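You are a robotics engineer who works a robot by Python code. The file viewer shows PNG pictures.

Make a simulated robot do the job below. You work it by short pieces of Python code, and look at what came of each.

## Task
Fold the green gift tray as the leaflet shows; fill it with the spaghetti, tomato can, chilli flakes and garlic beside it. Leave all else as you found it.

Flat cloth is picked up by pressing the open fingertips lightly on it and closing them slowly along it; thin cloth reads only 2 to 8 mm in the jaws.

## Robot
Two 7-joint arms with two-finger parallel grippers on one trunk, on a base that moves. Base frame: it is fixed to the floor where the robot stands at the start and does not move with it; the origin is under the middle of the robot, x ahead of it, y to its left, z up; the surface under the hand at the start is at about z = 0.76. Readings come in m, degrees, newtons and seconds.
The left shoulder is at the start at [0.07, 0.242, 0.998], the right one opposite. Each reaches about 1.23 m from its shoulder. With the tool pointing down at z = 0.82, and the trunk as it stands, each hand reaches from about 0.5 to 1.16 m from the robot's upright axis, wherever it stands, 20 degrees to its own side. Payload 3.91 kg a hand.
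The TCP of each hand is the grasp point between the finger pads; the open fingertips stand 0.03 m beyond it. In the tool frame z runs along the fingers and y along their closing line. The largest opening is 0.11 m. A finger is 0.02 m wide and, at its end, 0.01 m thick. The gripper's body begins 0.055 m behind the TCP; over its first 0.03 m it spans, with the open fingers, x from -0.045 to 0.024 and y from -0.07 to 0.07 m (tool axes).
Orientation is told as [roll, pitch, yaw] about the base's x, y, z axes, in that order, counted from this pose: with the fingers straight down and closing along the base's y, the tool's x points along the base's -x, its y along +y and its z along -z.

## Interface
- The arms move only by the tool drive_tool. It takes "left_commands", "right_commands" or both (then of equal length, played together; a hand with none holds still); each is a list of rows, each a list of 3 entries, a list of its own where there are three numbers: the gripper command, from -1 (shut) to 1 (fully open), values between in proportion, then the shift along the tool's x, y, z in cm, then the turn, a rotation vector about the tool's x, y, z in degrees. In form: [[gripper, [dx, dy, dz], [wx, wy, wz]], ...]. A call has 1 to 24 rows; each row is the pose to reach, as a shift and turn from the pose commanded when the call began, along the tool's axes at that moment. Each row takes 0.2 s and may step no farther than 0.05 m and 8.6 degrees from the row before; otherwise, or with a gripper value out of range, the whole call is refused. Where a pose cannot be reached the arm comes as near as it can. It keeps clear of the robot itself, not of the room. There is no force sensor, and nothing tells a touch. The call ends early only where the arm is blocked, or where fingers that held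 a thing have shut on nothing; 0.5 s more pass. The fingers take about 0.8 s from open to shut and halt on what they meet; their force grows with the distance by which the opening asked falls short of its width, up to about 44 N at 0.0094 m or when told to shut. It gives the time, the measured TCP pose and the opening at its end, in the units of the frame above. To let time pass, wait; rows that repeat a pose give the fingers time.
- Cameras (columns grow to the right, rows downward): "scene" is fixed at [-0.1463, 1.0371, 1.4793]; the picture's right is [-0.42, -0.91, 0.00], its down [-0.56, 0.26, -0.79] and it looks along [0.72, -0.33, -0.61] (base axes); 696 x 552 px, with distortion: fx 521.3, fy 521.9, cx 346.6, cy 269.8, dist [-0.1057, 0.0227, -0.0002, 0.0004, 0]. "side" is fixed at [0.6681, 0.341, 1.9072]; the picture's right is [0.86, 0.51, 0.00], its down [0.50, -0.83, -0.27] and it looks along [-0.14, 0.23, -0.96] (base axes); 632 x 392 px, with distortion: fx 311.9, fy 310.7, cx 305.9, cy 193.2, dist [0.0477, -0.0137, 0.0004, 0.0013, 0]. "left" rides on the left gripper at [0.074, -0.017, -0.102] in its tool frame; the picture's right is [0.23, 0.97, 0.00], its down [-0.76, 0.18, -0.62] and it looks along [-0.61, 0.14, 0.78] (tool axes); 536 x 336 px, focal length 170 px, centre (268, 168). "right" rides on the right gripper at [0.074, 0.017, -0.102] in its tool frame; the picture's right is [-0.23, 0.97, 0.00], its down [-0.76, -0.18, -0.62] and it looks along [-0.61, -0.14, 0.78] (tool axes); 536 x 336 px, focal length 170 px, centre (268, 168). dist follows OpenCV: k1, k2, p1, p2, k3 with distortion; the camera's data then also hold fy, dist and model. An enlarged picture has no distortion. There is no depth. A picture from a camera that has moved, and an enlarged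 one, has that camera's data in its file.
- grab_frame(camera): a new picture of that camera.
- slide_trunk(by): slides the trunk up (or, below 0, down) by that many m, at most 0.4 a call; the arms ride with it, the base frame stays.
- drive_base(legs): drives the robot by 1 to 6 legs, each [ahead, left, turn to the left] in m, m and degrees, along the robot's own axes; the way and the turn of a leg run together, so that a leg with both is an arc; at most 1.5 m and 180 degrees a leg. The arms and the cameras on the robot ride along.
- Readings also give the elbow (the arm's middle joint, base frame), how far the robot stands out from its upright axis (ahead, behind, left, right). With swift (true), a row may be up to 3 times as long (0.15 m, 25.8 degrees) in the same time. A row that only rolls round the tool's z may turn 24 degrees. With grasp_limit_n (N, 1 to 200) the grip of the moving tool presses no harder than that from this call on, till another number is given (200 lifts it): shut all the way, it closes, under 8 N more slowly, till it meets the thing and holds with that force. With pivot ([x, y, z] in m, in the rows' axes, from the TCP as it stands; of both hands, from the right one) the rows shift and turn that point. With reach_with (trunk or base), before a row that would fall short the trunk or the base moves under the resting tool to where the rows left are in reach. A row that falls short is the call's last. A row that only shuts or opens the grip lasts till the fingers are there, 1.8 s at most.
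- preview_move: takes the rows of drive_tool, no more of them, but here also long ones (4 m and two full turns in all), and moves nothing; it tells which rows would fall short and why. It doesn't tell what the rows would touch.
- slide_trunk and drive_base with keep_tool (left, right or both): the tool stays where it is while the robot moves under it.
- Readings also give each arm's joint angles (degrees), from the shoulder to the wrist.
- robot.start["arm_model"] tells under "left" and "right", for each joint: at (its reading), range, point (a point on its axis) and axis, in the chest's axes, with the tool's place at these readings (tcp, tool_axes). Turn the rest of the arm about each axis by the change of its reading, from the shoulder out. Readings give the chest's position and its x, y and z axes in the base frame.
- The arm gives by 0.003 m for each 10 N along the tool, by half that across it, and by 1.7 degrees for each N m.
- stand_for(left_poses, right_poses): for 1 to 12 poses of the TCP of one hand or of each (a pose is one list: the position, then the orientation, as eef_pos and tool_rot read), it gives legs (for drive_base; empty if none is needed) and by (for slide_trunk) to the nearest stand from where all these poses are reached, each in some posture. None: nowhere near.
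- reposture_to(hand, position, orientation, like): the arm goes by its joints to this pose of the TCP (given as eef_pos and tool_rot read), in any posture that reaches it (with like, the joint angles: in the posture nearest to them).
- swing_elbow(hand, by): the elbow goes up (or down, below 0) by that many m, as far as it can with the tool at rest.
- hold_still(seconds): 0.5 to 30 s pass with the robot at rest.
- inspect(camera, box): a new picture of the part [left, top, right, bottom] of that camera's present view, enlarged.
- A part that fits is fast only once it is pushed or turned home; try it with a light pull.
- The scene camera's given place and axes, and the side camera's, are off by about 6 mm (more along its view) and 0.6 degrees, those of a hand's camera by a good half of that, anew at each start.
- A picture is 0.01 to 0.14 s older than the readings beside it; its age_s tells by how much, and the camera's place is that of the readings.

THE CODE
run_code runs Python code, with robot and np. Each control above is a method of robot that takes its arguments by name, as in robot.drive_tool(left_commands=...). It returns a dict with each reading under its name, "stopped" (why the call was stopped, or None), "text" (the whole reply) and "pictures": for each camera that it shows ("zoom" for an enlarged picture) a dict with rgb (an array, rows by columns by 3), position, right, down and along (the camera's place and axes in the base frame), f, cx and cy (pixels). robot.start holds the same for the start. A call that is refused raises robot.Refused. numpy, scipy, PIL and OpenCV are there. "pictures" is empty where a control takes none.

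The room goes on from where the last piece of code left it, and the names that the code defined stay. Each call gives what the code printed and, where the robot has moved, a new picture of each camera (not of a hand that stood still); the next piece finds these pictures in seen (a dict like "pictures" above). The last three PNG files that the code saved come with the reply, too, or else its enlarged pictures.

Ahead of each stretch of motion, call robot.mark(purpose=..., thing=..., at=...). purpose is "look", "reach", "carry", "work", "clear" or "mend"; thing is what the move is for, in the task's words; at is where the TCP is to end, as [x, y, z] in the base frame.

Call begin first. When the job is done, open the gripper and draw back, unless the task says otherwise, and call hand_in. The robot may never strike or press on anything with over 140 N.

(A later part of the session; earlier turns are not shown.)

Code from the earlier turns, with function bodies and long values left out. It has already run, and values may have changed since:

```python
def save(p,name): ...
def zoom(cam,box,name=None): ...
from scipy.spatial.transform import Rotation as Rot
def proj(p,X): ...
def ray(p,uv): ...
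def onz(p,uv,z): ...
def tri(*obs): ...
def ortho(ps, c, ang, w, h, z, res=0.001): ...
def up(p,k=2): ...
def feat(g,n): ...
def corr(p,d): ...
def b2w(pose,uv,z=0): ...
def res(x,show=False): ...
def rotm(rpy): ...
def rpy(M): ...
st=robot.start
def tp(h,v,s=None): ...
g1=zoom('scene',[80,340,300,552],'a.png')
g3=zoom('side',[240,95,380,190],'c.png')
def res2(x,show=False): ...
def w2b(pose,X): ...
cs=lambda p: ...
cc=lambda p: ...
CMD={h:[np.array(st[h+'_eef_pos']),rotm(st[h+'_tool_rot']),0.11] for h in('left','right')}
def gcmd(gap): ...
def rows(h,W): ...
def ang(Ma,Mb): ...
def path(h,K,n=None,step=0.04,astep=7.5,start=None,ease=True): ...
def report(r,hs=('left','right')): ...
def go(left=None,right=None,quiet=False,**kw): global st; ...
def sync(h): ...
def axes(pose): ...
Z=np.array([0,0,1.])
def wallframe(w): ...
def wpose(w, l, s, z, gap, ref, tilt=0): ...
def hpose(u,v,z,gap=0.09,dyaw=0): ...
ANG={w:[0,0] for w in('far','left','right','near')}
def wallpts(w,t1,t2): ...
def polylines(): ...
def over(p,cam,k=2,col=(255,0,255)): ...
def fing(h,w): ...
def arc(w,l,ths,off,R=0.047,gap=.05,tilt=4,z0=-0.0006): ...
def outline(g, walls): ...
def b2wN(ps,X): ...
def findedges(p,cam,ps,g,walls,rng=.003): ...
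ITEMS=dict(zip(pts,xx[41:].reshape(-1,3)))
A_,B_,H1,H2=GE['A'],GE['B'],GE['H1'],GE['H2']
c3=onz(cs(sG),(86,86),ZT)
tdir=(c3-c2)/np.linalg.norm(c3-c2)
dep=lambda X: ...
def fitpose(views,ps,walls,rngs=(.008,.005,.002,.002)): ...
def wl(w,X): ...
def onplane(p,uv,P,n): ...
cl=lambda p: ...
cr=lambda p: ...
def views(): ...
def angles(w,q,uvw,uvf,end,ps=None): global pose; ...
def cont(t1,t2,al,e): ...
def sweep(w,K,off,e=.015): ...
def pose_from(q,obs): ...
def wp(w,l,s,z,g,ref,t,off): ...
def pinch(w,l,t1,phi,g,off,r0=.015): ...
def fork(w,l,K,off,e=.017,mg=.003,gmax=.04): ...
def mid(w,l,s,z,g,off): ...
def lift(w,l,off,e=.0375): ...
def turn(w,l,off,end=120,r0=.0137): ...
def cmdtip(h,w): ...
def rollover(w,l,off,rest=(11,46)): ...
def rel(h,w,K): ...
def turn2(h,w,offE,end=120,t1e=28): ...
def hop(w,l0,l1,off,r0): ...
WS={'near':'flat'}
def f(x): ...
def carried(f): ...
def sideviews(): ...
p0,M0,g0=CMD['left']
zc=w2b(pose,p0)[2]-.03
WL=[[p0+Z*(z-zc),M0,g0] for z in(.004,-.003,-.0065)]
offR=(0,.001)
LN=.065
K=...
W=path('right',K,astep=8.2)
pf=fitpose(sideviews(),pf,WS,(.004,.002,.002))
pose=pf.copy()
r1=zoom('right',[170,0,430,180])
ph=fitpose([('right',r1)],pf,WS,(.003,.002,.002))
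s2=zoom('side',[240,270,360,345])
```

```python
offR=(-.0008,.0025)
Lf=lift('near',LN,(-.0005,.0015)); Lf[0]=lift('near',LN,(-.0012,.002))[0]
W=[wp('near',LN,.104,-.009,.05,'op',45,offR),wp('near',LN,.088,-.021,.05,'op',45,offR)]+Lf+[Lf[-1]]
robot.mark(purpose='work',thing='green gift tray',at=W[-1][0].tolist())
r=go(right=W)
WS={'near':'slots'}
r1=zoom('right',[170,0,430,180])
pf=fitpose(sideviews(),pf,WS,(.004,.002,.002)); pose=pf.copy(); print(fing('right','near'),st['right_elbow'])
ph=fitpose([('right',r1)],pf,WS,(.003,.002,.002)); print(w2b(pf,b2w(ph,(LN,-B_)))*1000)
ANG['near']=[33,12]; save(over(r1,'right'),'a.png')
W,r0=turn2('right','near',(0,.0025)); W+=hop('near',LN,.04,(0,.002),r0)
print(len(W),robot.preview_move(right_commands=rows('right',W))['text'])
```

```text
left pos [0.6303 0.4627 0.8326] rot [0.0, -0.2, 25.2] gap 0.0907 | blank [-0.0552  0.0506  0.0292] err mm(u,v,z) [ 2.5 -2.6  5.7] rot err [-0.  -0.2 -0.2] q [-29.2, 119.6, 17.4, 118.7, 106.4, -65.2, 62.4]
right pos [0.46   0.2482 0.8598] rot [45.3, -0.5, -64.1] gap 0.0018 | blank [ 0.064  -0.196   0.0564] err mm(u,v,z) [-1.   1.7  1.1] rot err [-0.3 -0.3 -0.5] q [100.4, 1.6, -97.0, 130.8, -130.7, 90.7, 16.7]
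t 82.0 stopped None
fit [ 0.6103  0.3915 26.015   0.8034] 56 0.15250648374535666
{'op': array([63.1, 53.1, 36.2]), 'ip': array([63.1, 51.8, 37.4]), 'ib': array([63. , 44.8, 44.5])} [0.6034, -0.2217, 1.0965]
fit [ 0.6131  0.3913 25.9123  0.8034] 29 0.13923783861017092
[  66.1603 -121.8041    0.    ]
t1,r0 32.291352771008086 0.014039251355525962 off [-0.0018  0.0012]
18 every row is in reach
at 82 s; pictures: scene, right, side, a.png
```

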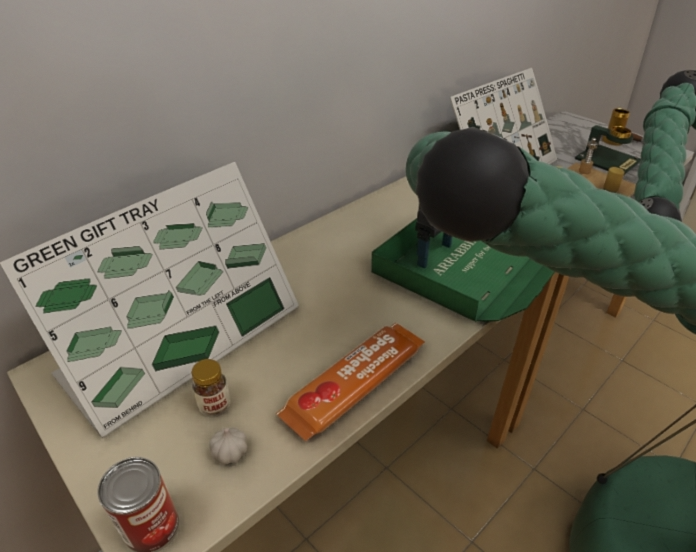

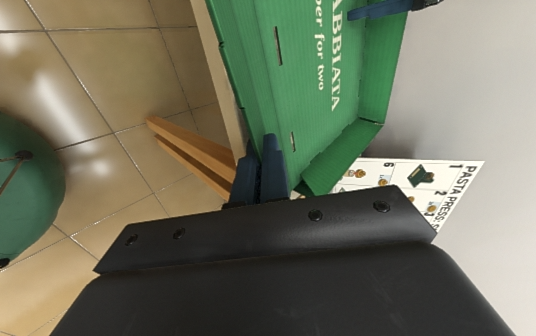

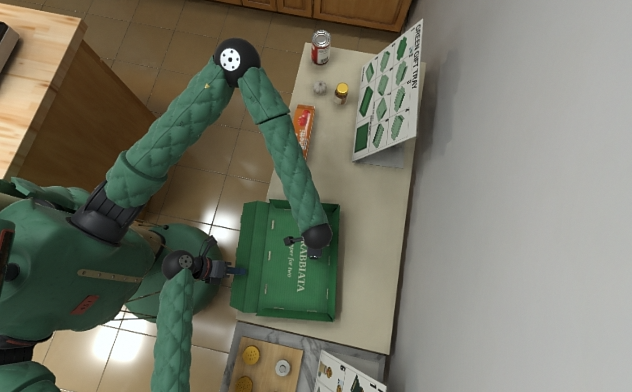

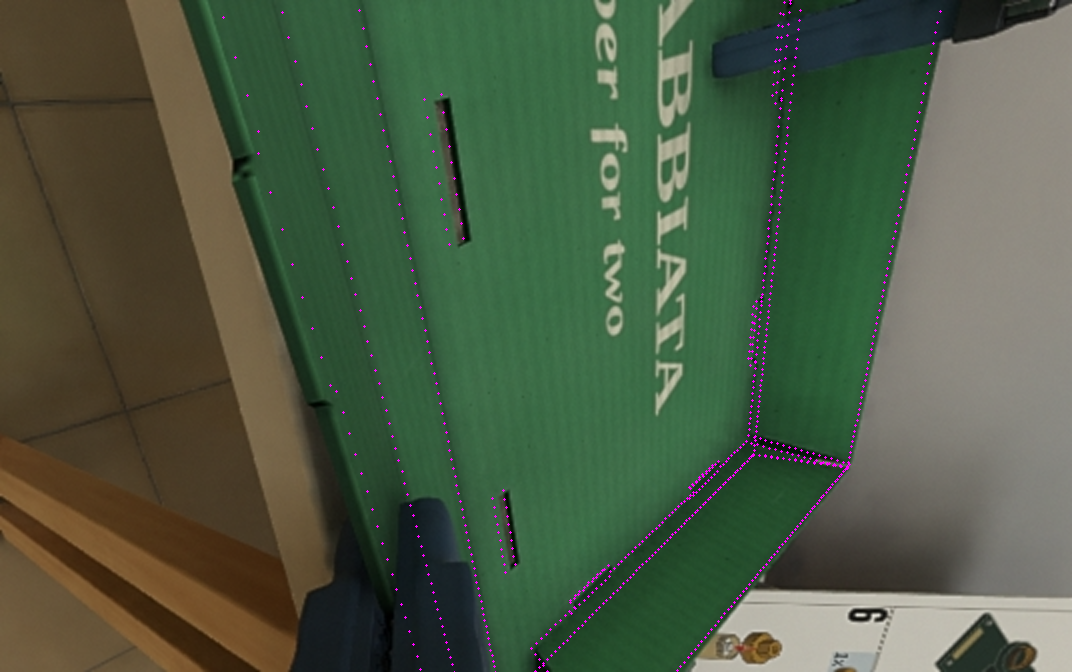

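```python
robot.mark(purpose='work',thing='green gift tray',at=W[-1][0].tolist())
r=go(right=W)
r1=zoom('right',[170,0,430,180])
vs=sideviews(); pf=fitpose(vs,pf,WS,(.004,.002,.002)); pose=pf.copy(); print(fing('right','near'),st['right_elbow'])
ph=fitpose([('right',r1)],pf,WS,(.003,.002,.002)); print(w2b(pf,b2w(ph,(.04,-B_)))*1000)
ANG['near']=[12,43]; save(over(r1,'right'),'a.png')
s1=zoom('scene',[440,250,580,360]);save(over(s1,'scene'),'b.png')
```

```text
left pos [0.6302 0.4623 0.8322] rot [0.0, -0.1, 25.1] gap 0.0907 | blank [-0.0549  0.049   0.0288] err mm(u,v,z) [ 2.8 -2.9  5.3] rot err [-0.  -0.1 -0.1] q [-29.2, 119.7, 17.3, 118.7, 106.3, -65.0, 62.3]
right pos [0.4069 0.2518 0.884 ] rot [14.0, -0.5, -64.0] gap 0.04 | blank [ 0.0363 -0.244   0.0806] err mm(u,v,z) [-3.7 -1.5  2.2] rot err [ 0.  -0.5 -0.1] q [103.2, 0.3, -90.0, 123.8, -93.2, 85.1, 8.3]
t 86.7 stopped None
fit [ 0.6101  0.391  25.9299  0.8034] 56 0.08341707717556596
{'op': array([ 36.6, 131.6,  48.2]), 'ip': array([36.5, 92.8, 57.8]), 'ib': array([36.4, 83.1, 60.2])} [0.5964, -0.21, 1.1271]
fit [ 0.6101  0.3906 25.7769  0.8034] 30 0.08331645802390386
[  39.9443 -124.3917    0.    ]
at 87 s; pictures: scene, right, side, a.png, b.png
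```

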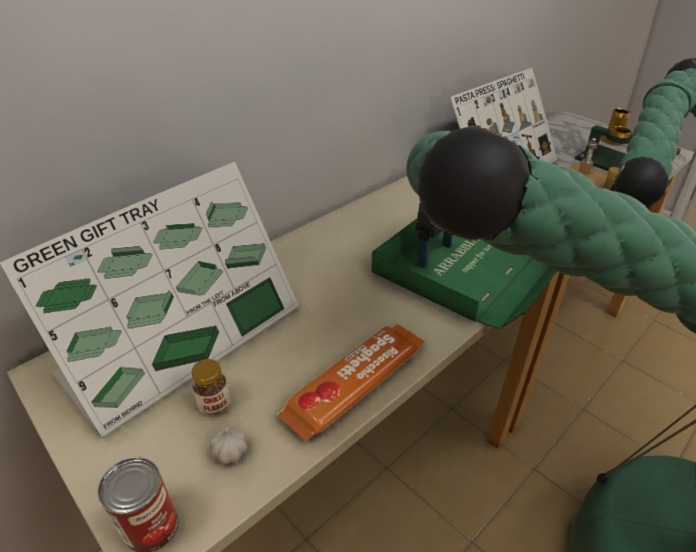

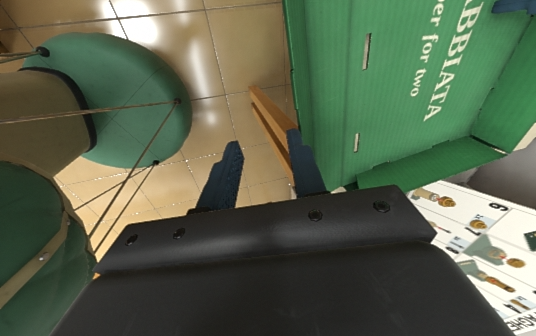

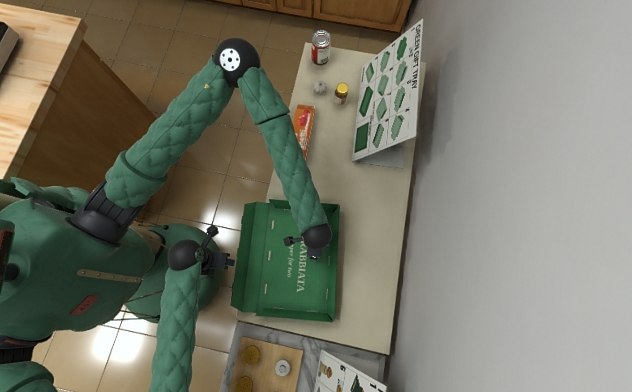

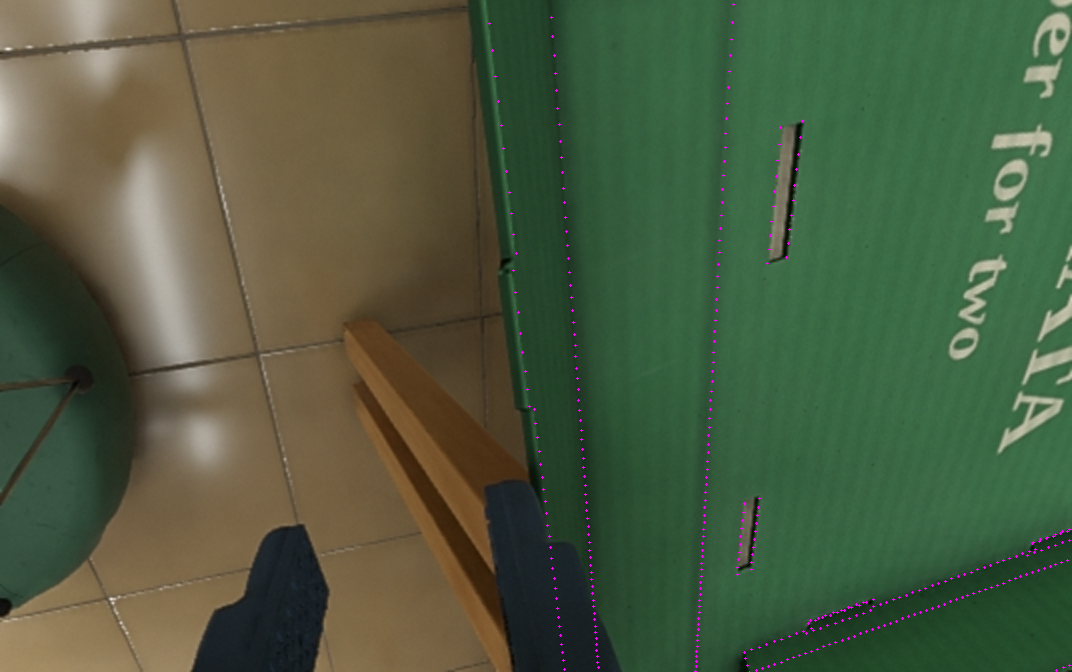

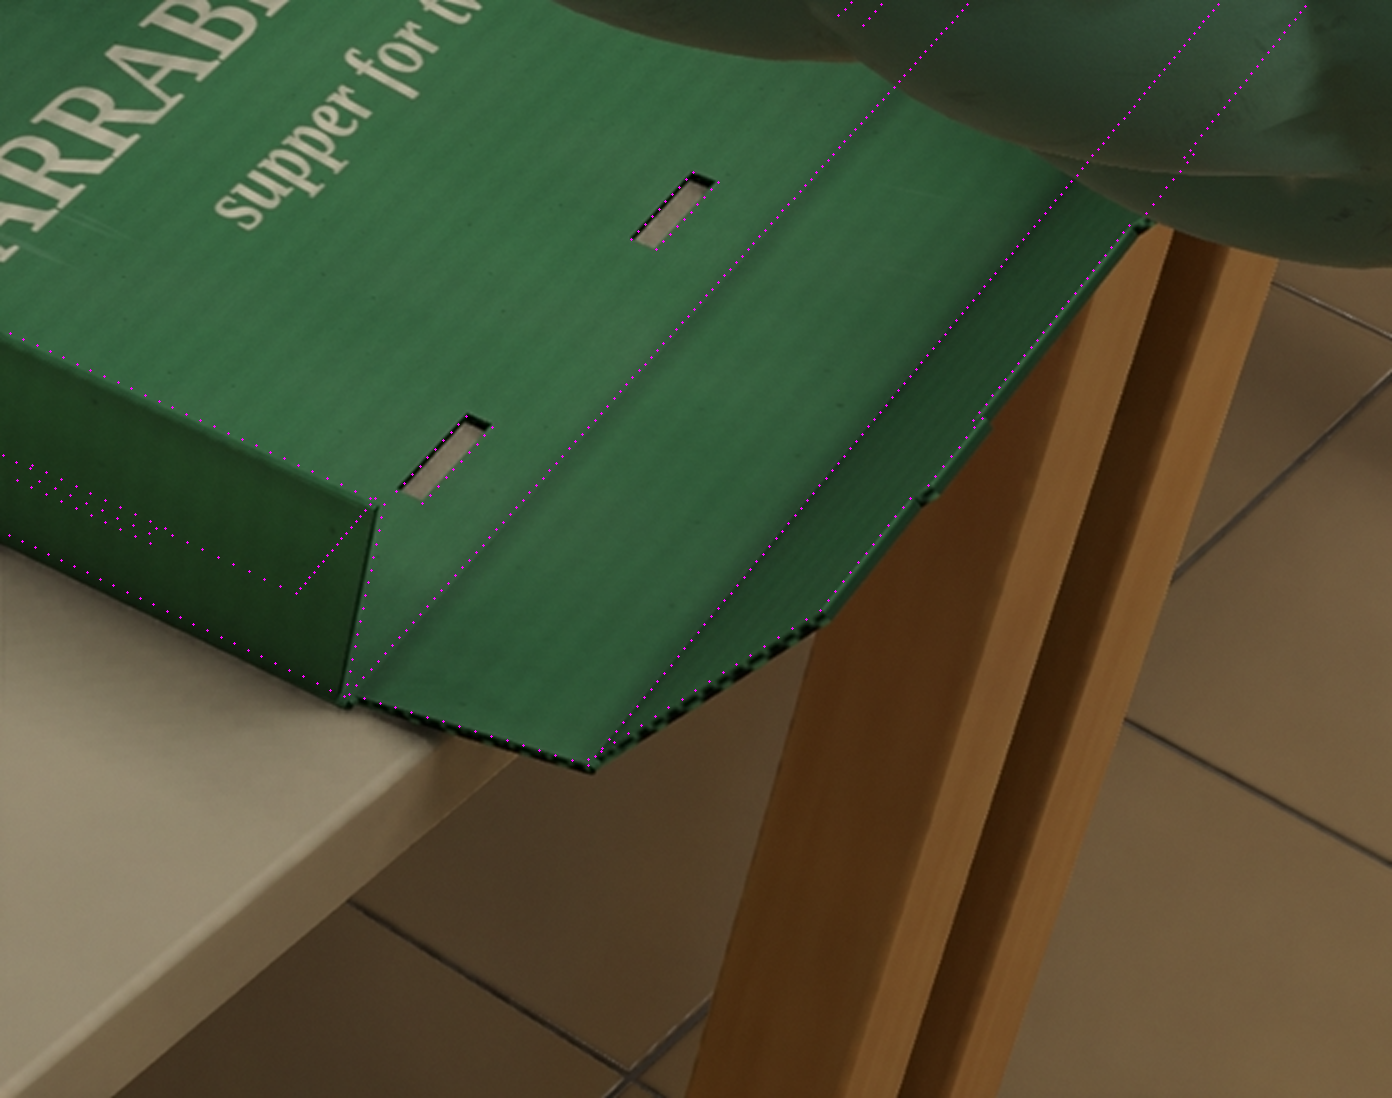

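```python
offR=(.001,.002); LN=.048
s,z=cont(12,43,14,.019)
W=[wp('near',.043,s+.008,z+.012,.04,'ib',14,offR),wp('near',.046,s+.002,z,.04,'ib',14,offR)]
for t1,t2,al,g,e in[(17,55,14,.04,.019),(24,65,14,.04,.019),(31,75,15,.04,.019),(37,85,17,.04,.018),(43,96,19,.04,.017),(49,106,21,.04,.016),(56,114,21,.04,.016),(64,119,19,.035,.015)]:
    s,z=cont(t1,t2,al,e); W.append(wp('near',LN,s,z,g,'ib',al,(offR[0],offR[1]+np.interp(t1+t2,[100,200],[0,.0025]))))
print(robot.preview_move(right_commands=rows('right',W))['text'])
robot.mark(purpose='work',thing='green gift tray',at=W[-1][0].tolist())
r=go(right=W)
print(fing('right','near'))
ANG['near']=[64,119]
r1=zoom('right',[150,20,390,190]);save(over(r1,'right'),'a.png')
s1=zoom('scene',[440,250,580,360]);save(over(s1,'scene',1),'b.png')
```

```text
every row is in reach
left pos [0.6307 0.4628 0.8322] rot [0.0, -0.3, 25.0] gap 0.0907 | blank [-0.0556  0.0499  0.0288] err mm(u,v,z) [ 2.6 -2.2  5.3] rot err [-0.  -0.3  0. ] q [-29.3, 119.7, 17.3, 118.6, 106.2, -64.9, 62.3]
right pos [0.4971 0.2869 0.8694] rot [19.2, -0.4, -64.1] gap 0.0351 | blank [ 0.0442 -0.1472  0.066 ] err mm(u,v,z) [-3.8 -1.9  3.6] rot err [-0.2 -0.4 -0.1] q [102.4, 0.6, -93.5, 115.3, -99.9, 81.8, 0.6]
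t 89.3 stopped None
{'op': array([44.4, 29.7, 33.4]), 'ip': array([44.3, -3.4, 44.9]), 'ib': array([ 44.3, -12.9,  48.2])}
at 89 s; pictures: scene, right, side, a.png, b.png
```

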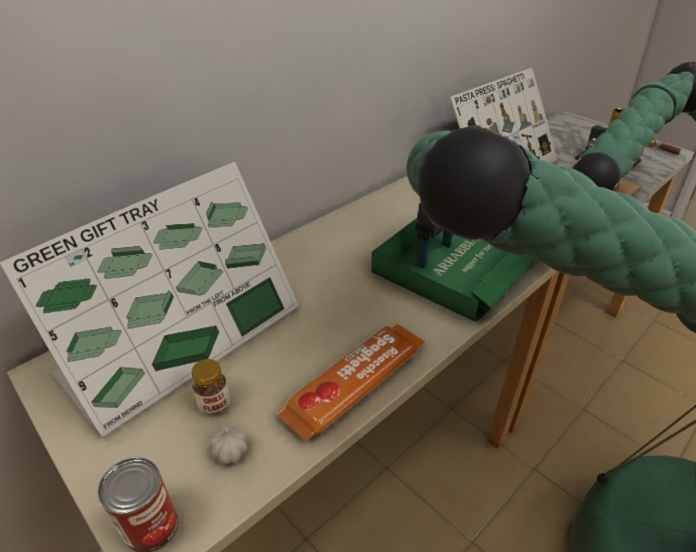

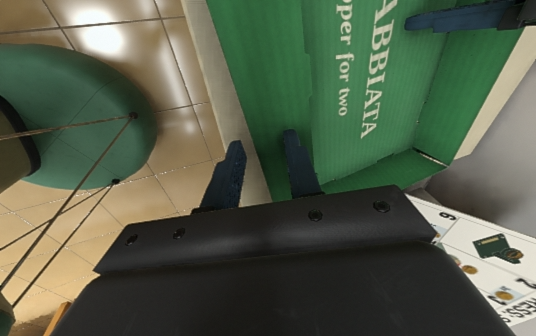

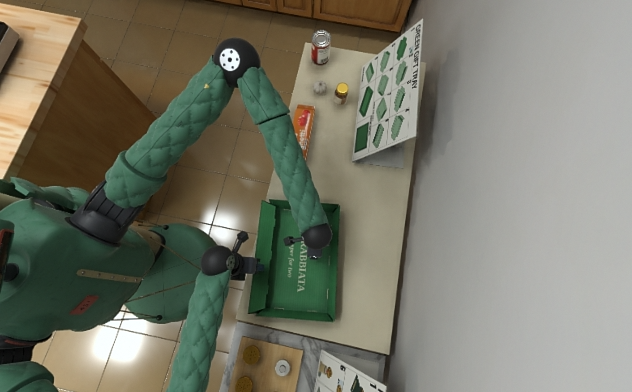

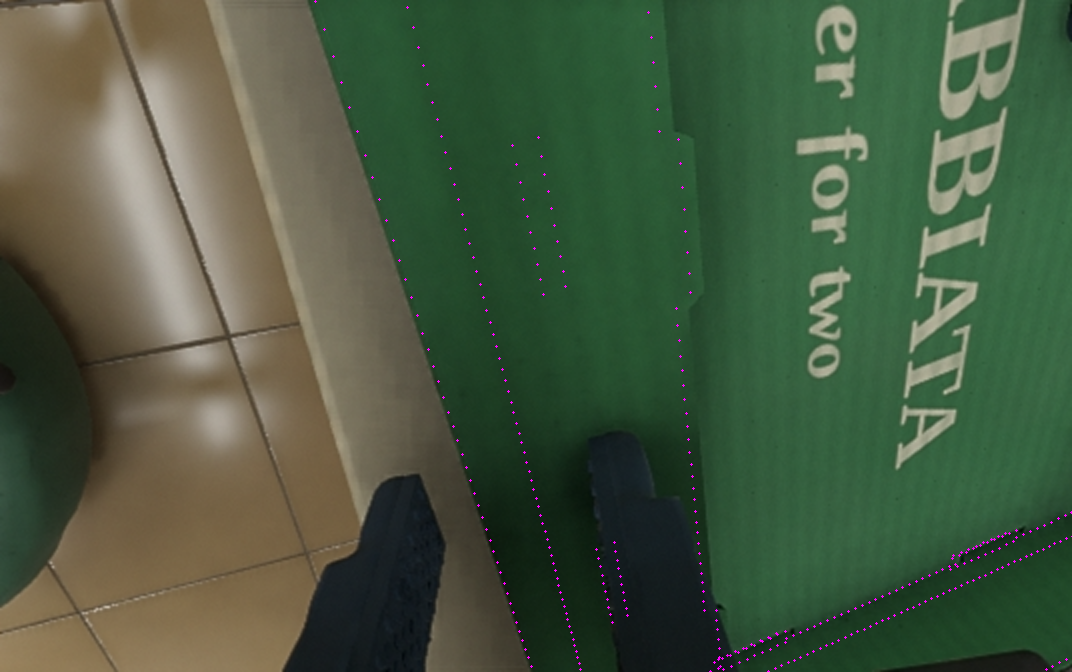

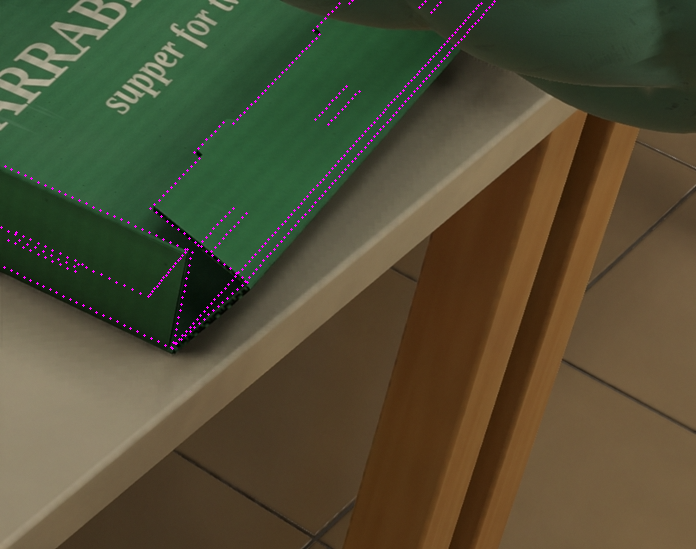

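```python
W=[]
for t1,t2,al,g in[(71,122,15,.031),(77,129,10,.028),(79,139,4,.025),(79,148,0,.0218)]:
    s,z=cont(t1,t2,al,.016); W.append(wp('near',LN,s,z,g,'ib',al,(.0015,.0045)))
W+=[mid('near',LN,s,z,.0218,(.0015,.0055)) for s,z in[(0,.027),(0,.021),(0,.018)]]
print(robot.preview_move(right_commands=rows('right',W))['text'])
r=go(right=W)
print(fing('right','near'))
ANG['near']=[78,160]
r1=zoom('right',[150,0,370,170]);save(over(r1,'right'),'a.png')
r2=zoom('right',[240,25,330,115]);save(r2,'b.png')
```

```text
every row is in reach
left pos [0.6307 0.4628 0.8322] rot [0.0, -0.3, 25.0] gap 0.0907 | blank [-0.0556  0.0499  0.0288] err mm(u,v,z) [ 2.6 -2.2  5.3] rot err [-0.  -0.3  0. ] q [-29.2, 119.7, 17.2, 118.7, 106.2, -64.9, 62.3]
right pos [0.5177 0.2964 0.8487] rot [0.2, -0.4, -64.1] gap 0.0226 | blank [ 0.0446 -0.1245  0.0453] err mm(u,v,z) [-3.4 -1.8  4.3] rot err [-0.2 -0.4  0. ] q [97.7, -0.9, -92.2, 104.6, -83.7, 86.1, -10.8]
t 91.2 stopped None
{'op': array([44.8, 11.5, 16.8]), 'ip': array([ 44.8, -11.1,  16.8]), 'ib': array([ 44.8, -21.1,  16.9])}
at 91 s; pictures: scene, right, side, a.png, b.png
```

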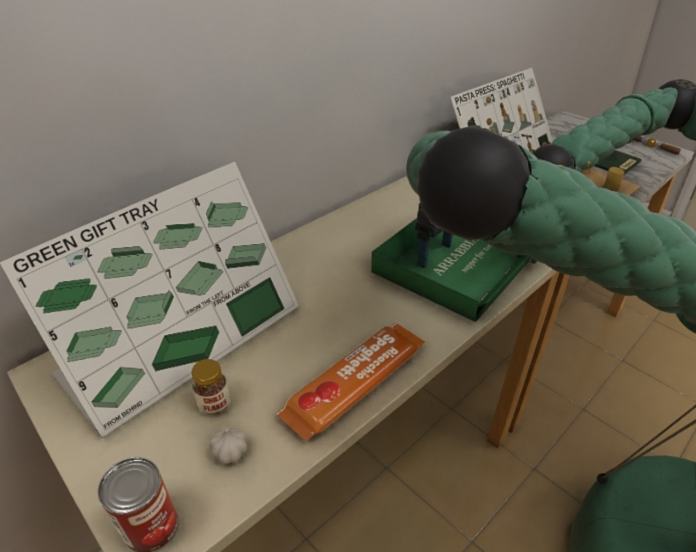

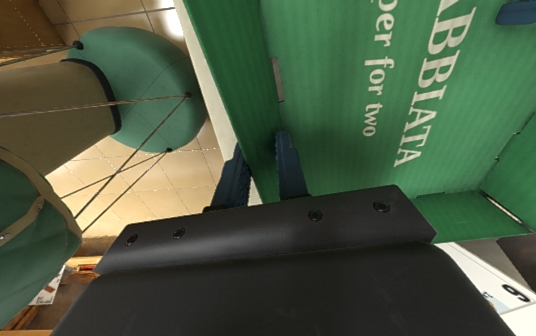

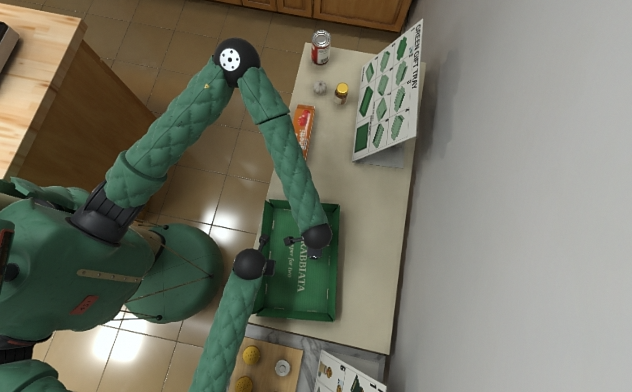

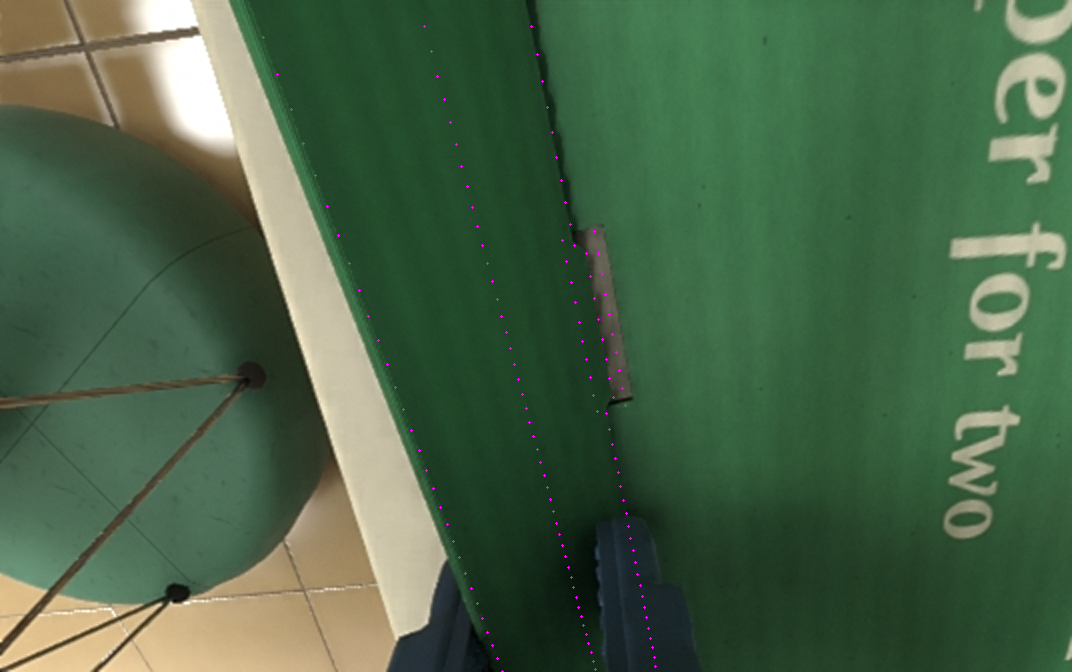

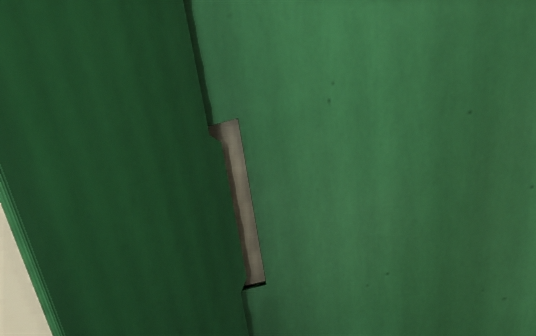

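```python
W=rel('right','near',[(-.0024,0,.0218),(-.0038,0,.018),(-.0058,0,.018),(-.008,0,.0125),(-.010,0,.0125),(-.0112,0,.0125)])
r=go(right=W)
print(fing('right','near'))
ANG['near']=[90,159.3]
r1=zoom('right',[150,0,370,170]);save(over(r1,'right'),'a.png')
r2=zoom('right',[230,25,320,115]);save(r2,'b.png')
s1=zoom('scene',[440,250,580,360]);save(s1,'c.png')
```

```text
left pos [0.6322 0.4648 0.8327] rot [-0.1, -0.4, 25.1] gap 0.0907 | blank [-0.0568  0.0521  0.0293] err mm(u,v,z) [1.4 0.  5.8] rot err [ 0.1 -0.4 -0.1] q [-29.2, 119.7, 17.2, 118.6, 106.1, -64.8, 62.3]
right pos [0.528  0.3002 0.8483] rot [-0.2, -0.6, -63.7] gap 0.0152 | blank [ 0.0457 -0.1136  0.0449] err mm(u,v,z) [-2.3 -2.1  3.9] rot err [ 0.2 -0.6 -0.4] q [97.6, -1.2, -92.3, 103.2, -83.6, 86.4, -12.2]
t 92.8 stopped None
{'op': array([46.1, -2.9, 16.4]), 'ip': array([ 46. , -18.1,  16.4]), 'ib': array([ 45.9, -28.1,  16.3])}
at 93 s; pictures: scene, right, side, a.png, b.png, c.png
```

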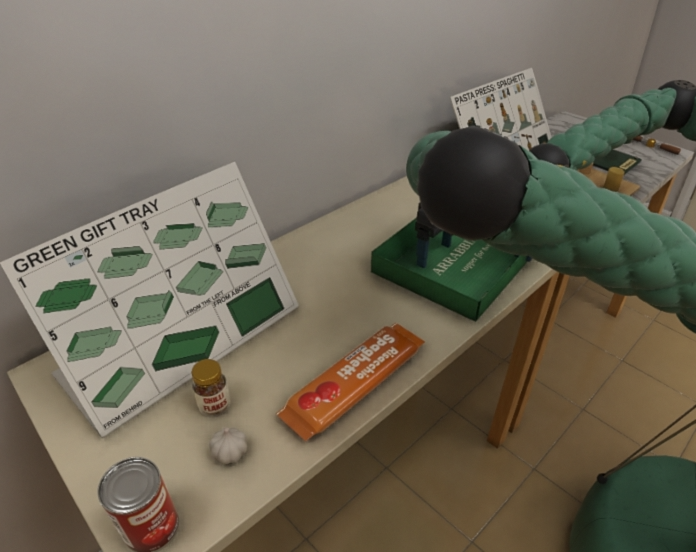

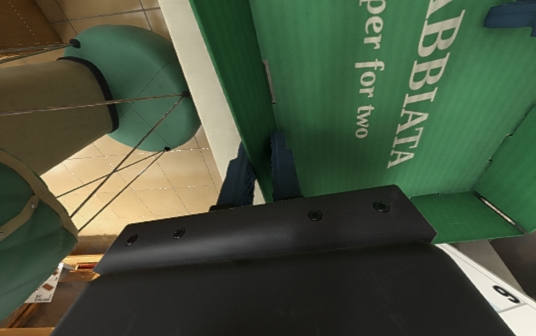

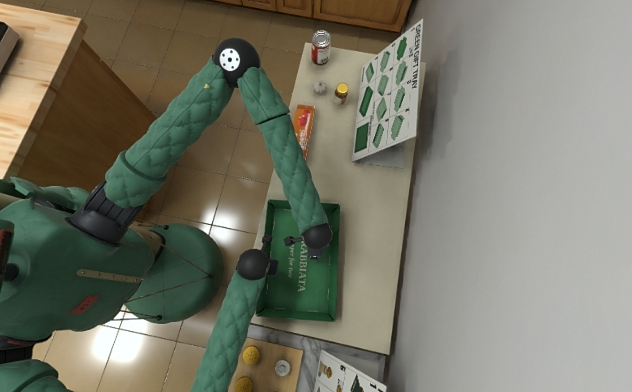

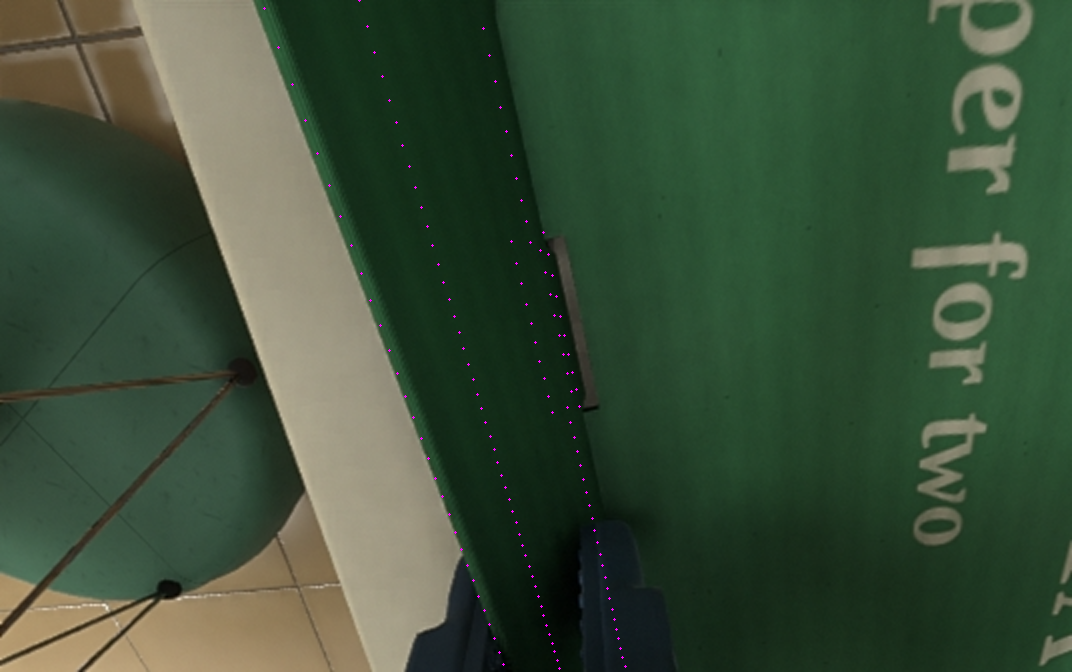

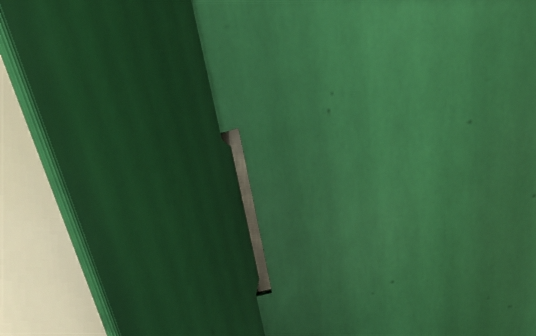

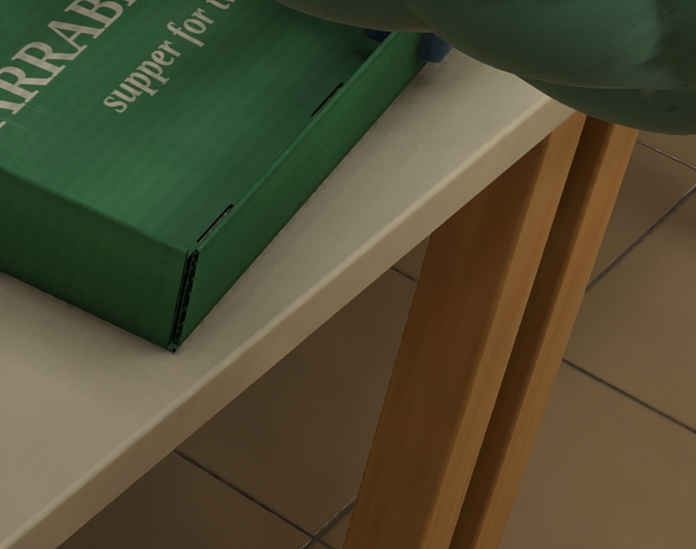

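```python
W=rel('right','near',[(-.0005,0,.021),(-.003,0,.021),(-.0035,.001,.028),(-.0005,.003,.034)])
robot.mark(purpose='clear',thing='green gift tray',at=W[-1][0].tolist())
r=go(right=W)
print(fing('right','near'))
r1=zoom('right',[150,0,370,170]);save(r1,'a.png')
s3=zoom('scene',[265,310,435,445]);save(up(s3),'b.png')
s4=zoom('scene',[165,350,281,470]);save(up(s4),'c.png')
s5=zoom('scene',[80,440,200,552]); s6=zoom('side',[265,85,370,150]); s7=zoom('side',[280,22,385,87]); s8=zoom('side',[280,60,385,125])
```

```text
left pos [0.6322 0.4648 0.8327] rot [-0.1, -0.4, 25.1] gap 0.0907 | blank [-0.0568  0.0521  0.0293] err mm(u,v,z) [1.4 0.  5.8] rot err [ 0.1 -0.4 -0.1] q [-29.0, 119.7, 17.2, 118.8, 106.0, -64.9, 62.5]
right pos [0.5299 0.301  0.849 ] rot [0.1, -0.5, -64.0] gap 0.0343 | blank [ 0.0458 -0.1115  0.0456] err mm(u,v,z) [-2.2 -0.6  1.6] rot err [-0.1 -0.5 -0.1] q [97.7, -1.2, -92.2, 103.1, -83.6, 86.4, -12.0]
t 94.3 stopped None
{'op': array([46.1,  4.5, 17.1]), 'ip': array([ 46.1, -29.8,  17.1]), 'ib': array([ 46. , -39.8,  17.1])}
at 94 s; pictures: scene, right, side, a.png, b.png, c.png
```

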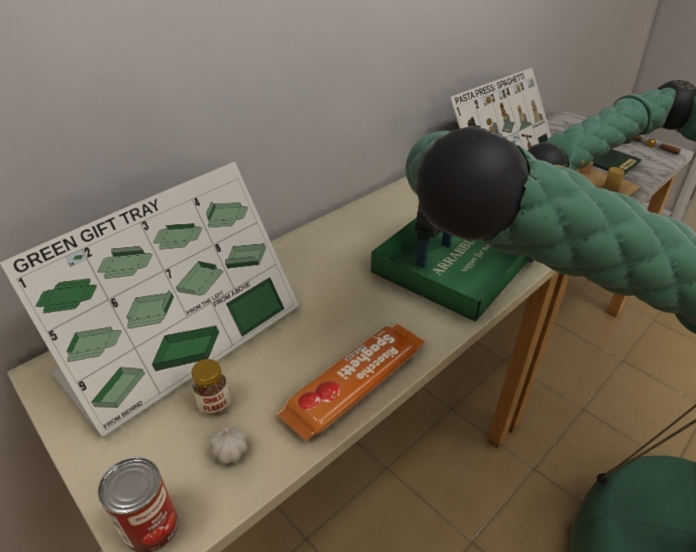

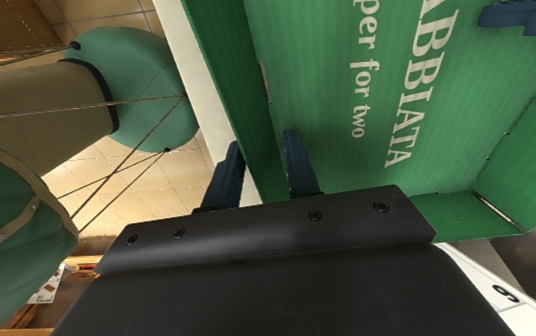

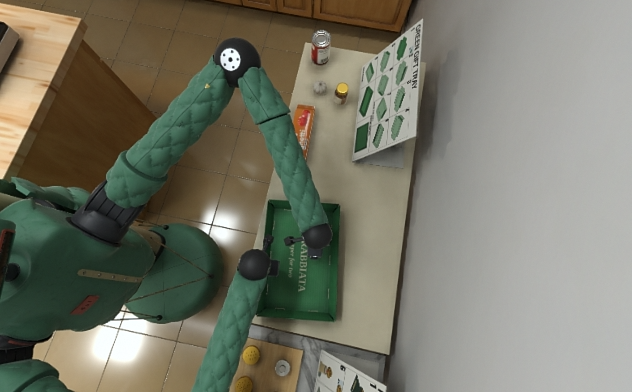

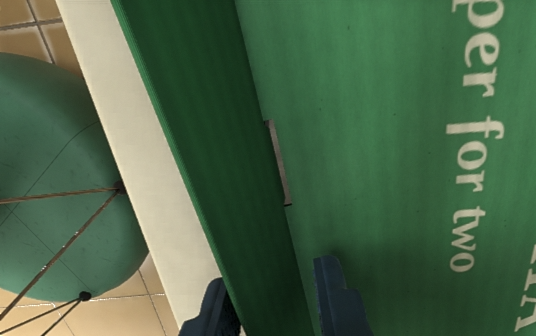

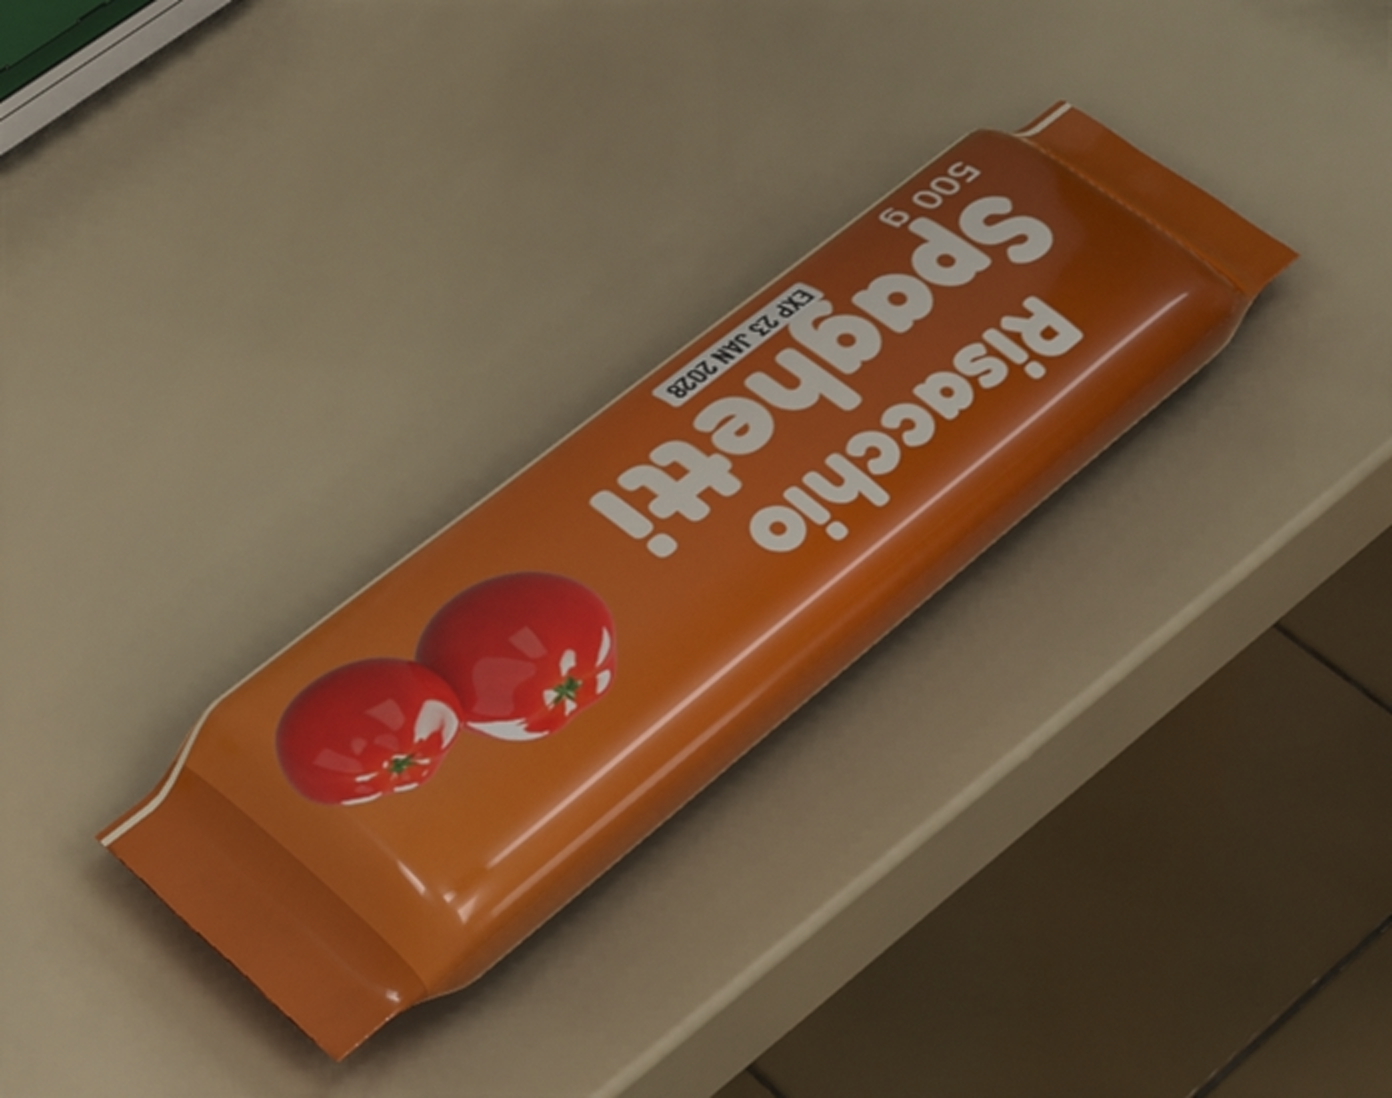

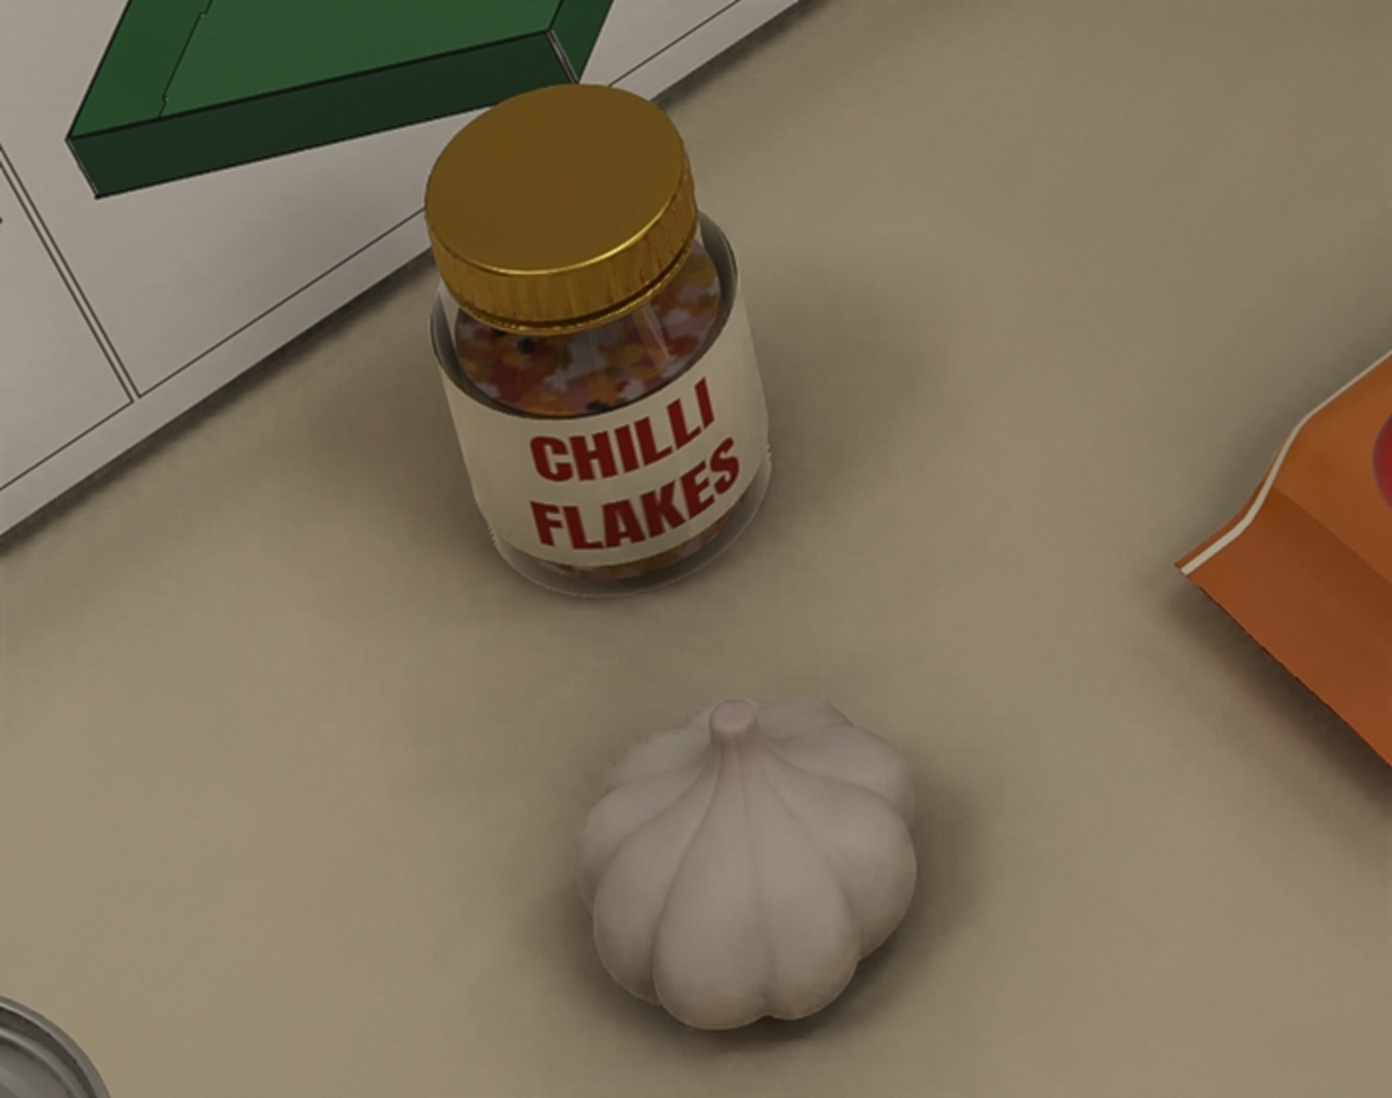

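```python
for a,b in[((170,531),(264,38)),((47,418),(337,46)),((650,128),(211,318))]: print(tri((cc(s3),a),(cs(g3),b)))
SP=np.array([onz(cc(s3),uv,.8125) for uv in[(530,50),(650,128),(170,531),(47,418)]]); print(SP)
spc=SP.mean(0); ax=(SP[0]+SP[1]-SP[2]-SP[3])/2; print(spc,np.linalg.norm(ax),np.linalg.norm(SP[0]-SP[1]),np.degrees(np.arctan2(ax[1],ax[0])))
def width(p,uv1,uv2,X):
    d1=ray(p,uv1)[1];d2=ray(p,uv2)[1]; return np.linalg.norm(d1-d2)*np.linalg.norm(np.array(X)-p['position'])
print('garlic',width(cc(s4),(290,445),(458,405),[.337,1.006,.825]),'jar',width(cc(s4),(222,200),(376,160),[.433,1.006,.84]),'cap',width(cc(s4),(213,110),(343,75),[.433,1.006,.88]),'can',width(cc(g1),(123,402),(280,330),ITEMS['can']))
print(onz(cc(s4),(374,432),.823), ITEMS)
vs=sideviews(); s2=zoom('side',[235,190,365,330]); 
pose[:2]+=axes(pose)[1][:2]*.003
save(over(s2,'side',2),'a.png')
for n,X in list(ITEMS.items())+[('sp',spc),('lt1',[.5759,1.2403,1.06]),('lt2',[.7401,.8543,1.06])]: print(n,round(dep(X),3),round(float((np.array(X)-c3)@tdir),3))
print(st['text'])
```

```text
(array([0.2995, 0.8988, 0.8126]), [0.00029360596919535413, 0.0002936059691953457])
(array([0.3649, 0.9247, 0.8153]), [0.00043563517140703486, 0.00043563517140698846])
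(array([0.4034, 0.6292, 0.8119]), [0.000970689387409892, 0.0009706893874099597])
[[0.4692 0.6527 0.8125]
 [0.4023 0.6289 0.8125]
 [0.2998 0.899  0.8125]
 [0.3667 0.9239 0.8125]]
[0.3845 0.7761 0.8125] 0.2894052225132179 0.07108383056422526 -69.25817525142845
garlic 0.05439339867791238 jar 0.05391427253452516 cap 0.04426025006688427 can 0.07275762323817604
[0.3316 1.008  0.823 ] {'can': array([0.2654, 1.1373, 0.9081]), 'jar': array([0.4331, 1.0059, 0.8856]), 'garlic': array([0.337 , 1.0058, 0.8556]), 'lf1': array([0.4357, 1.1832, 0.8072]), 'lf2': array([0.5988, 0.7982, 0.804 ])}
can 0.075 -1.053
jar 0.192 -0.875
garlic 0.101 -0.906
lf1 0.251 -1.042
lf2 0.283 -0.625
sp 0.073 -0.673
lt1 0.402 -1.052
lt2 0.435 -0.634
time_s: 94.3
left_eef_pos: [0.6322, 0.4648, 0.8327]
left_tool_rot: [-0.1, -0.4, 25.1]
left_finger_gap: 0.0907
left_joint angles: [-29.0, 119.7, 17.2, 118.8, 106.0, -64.9, 62.5]
left_elbow: [0.2369, 0.7085, 1.2281]
right_eef_pos: [0.5299, 0.301, 0.849]
right_tool_rot: [0.1, -0.5, -64.0]
right_finger_gap: 0.0343
right_joint angles: [97.7, -1.2, -92.2, 103.1, -83.6, 86.4, -12.0]
right_elbow: [0.6055, -0.1955, 1.0743]
right joints allow a turn about the tool's z of: [200.0, -160.0]
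trunk travel left (down, up): [-0.449, 0.491]
robot x, y, heading: [-0.0001, 0.0017, 0.2]
stands out: [0.697, 0.27, 0.812, 0.308]
chest position: [0.008, 0.0045, 1.0025]
chest axes: [[1.0, 0.0, -0.0075], [0.0, 1.0, -0.0044], [0.0075, 0.0044, 1.0]]
at 94 s; pictures: a.png
```

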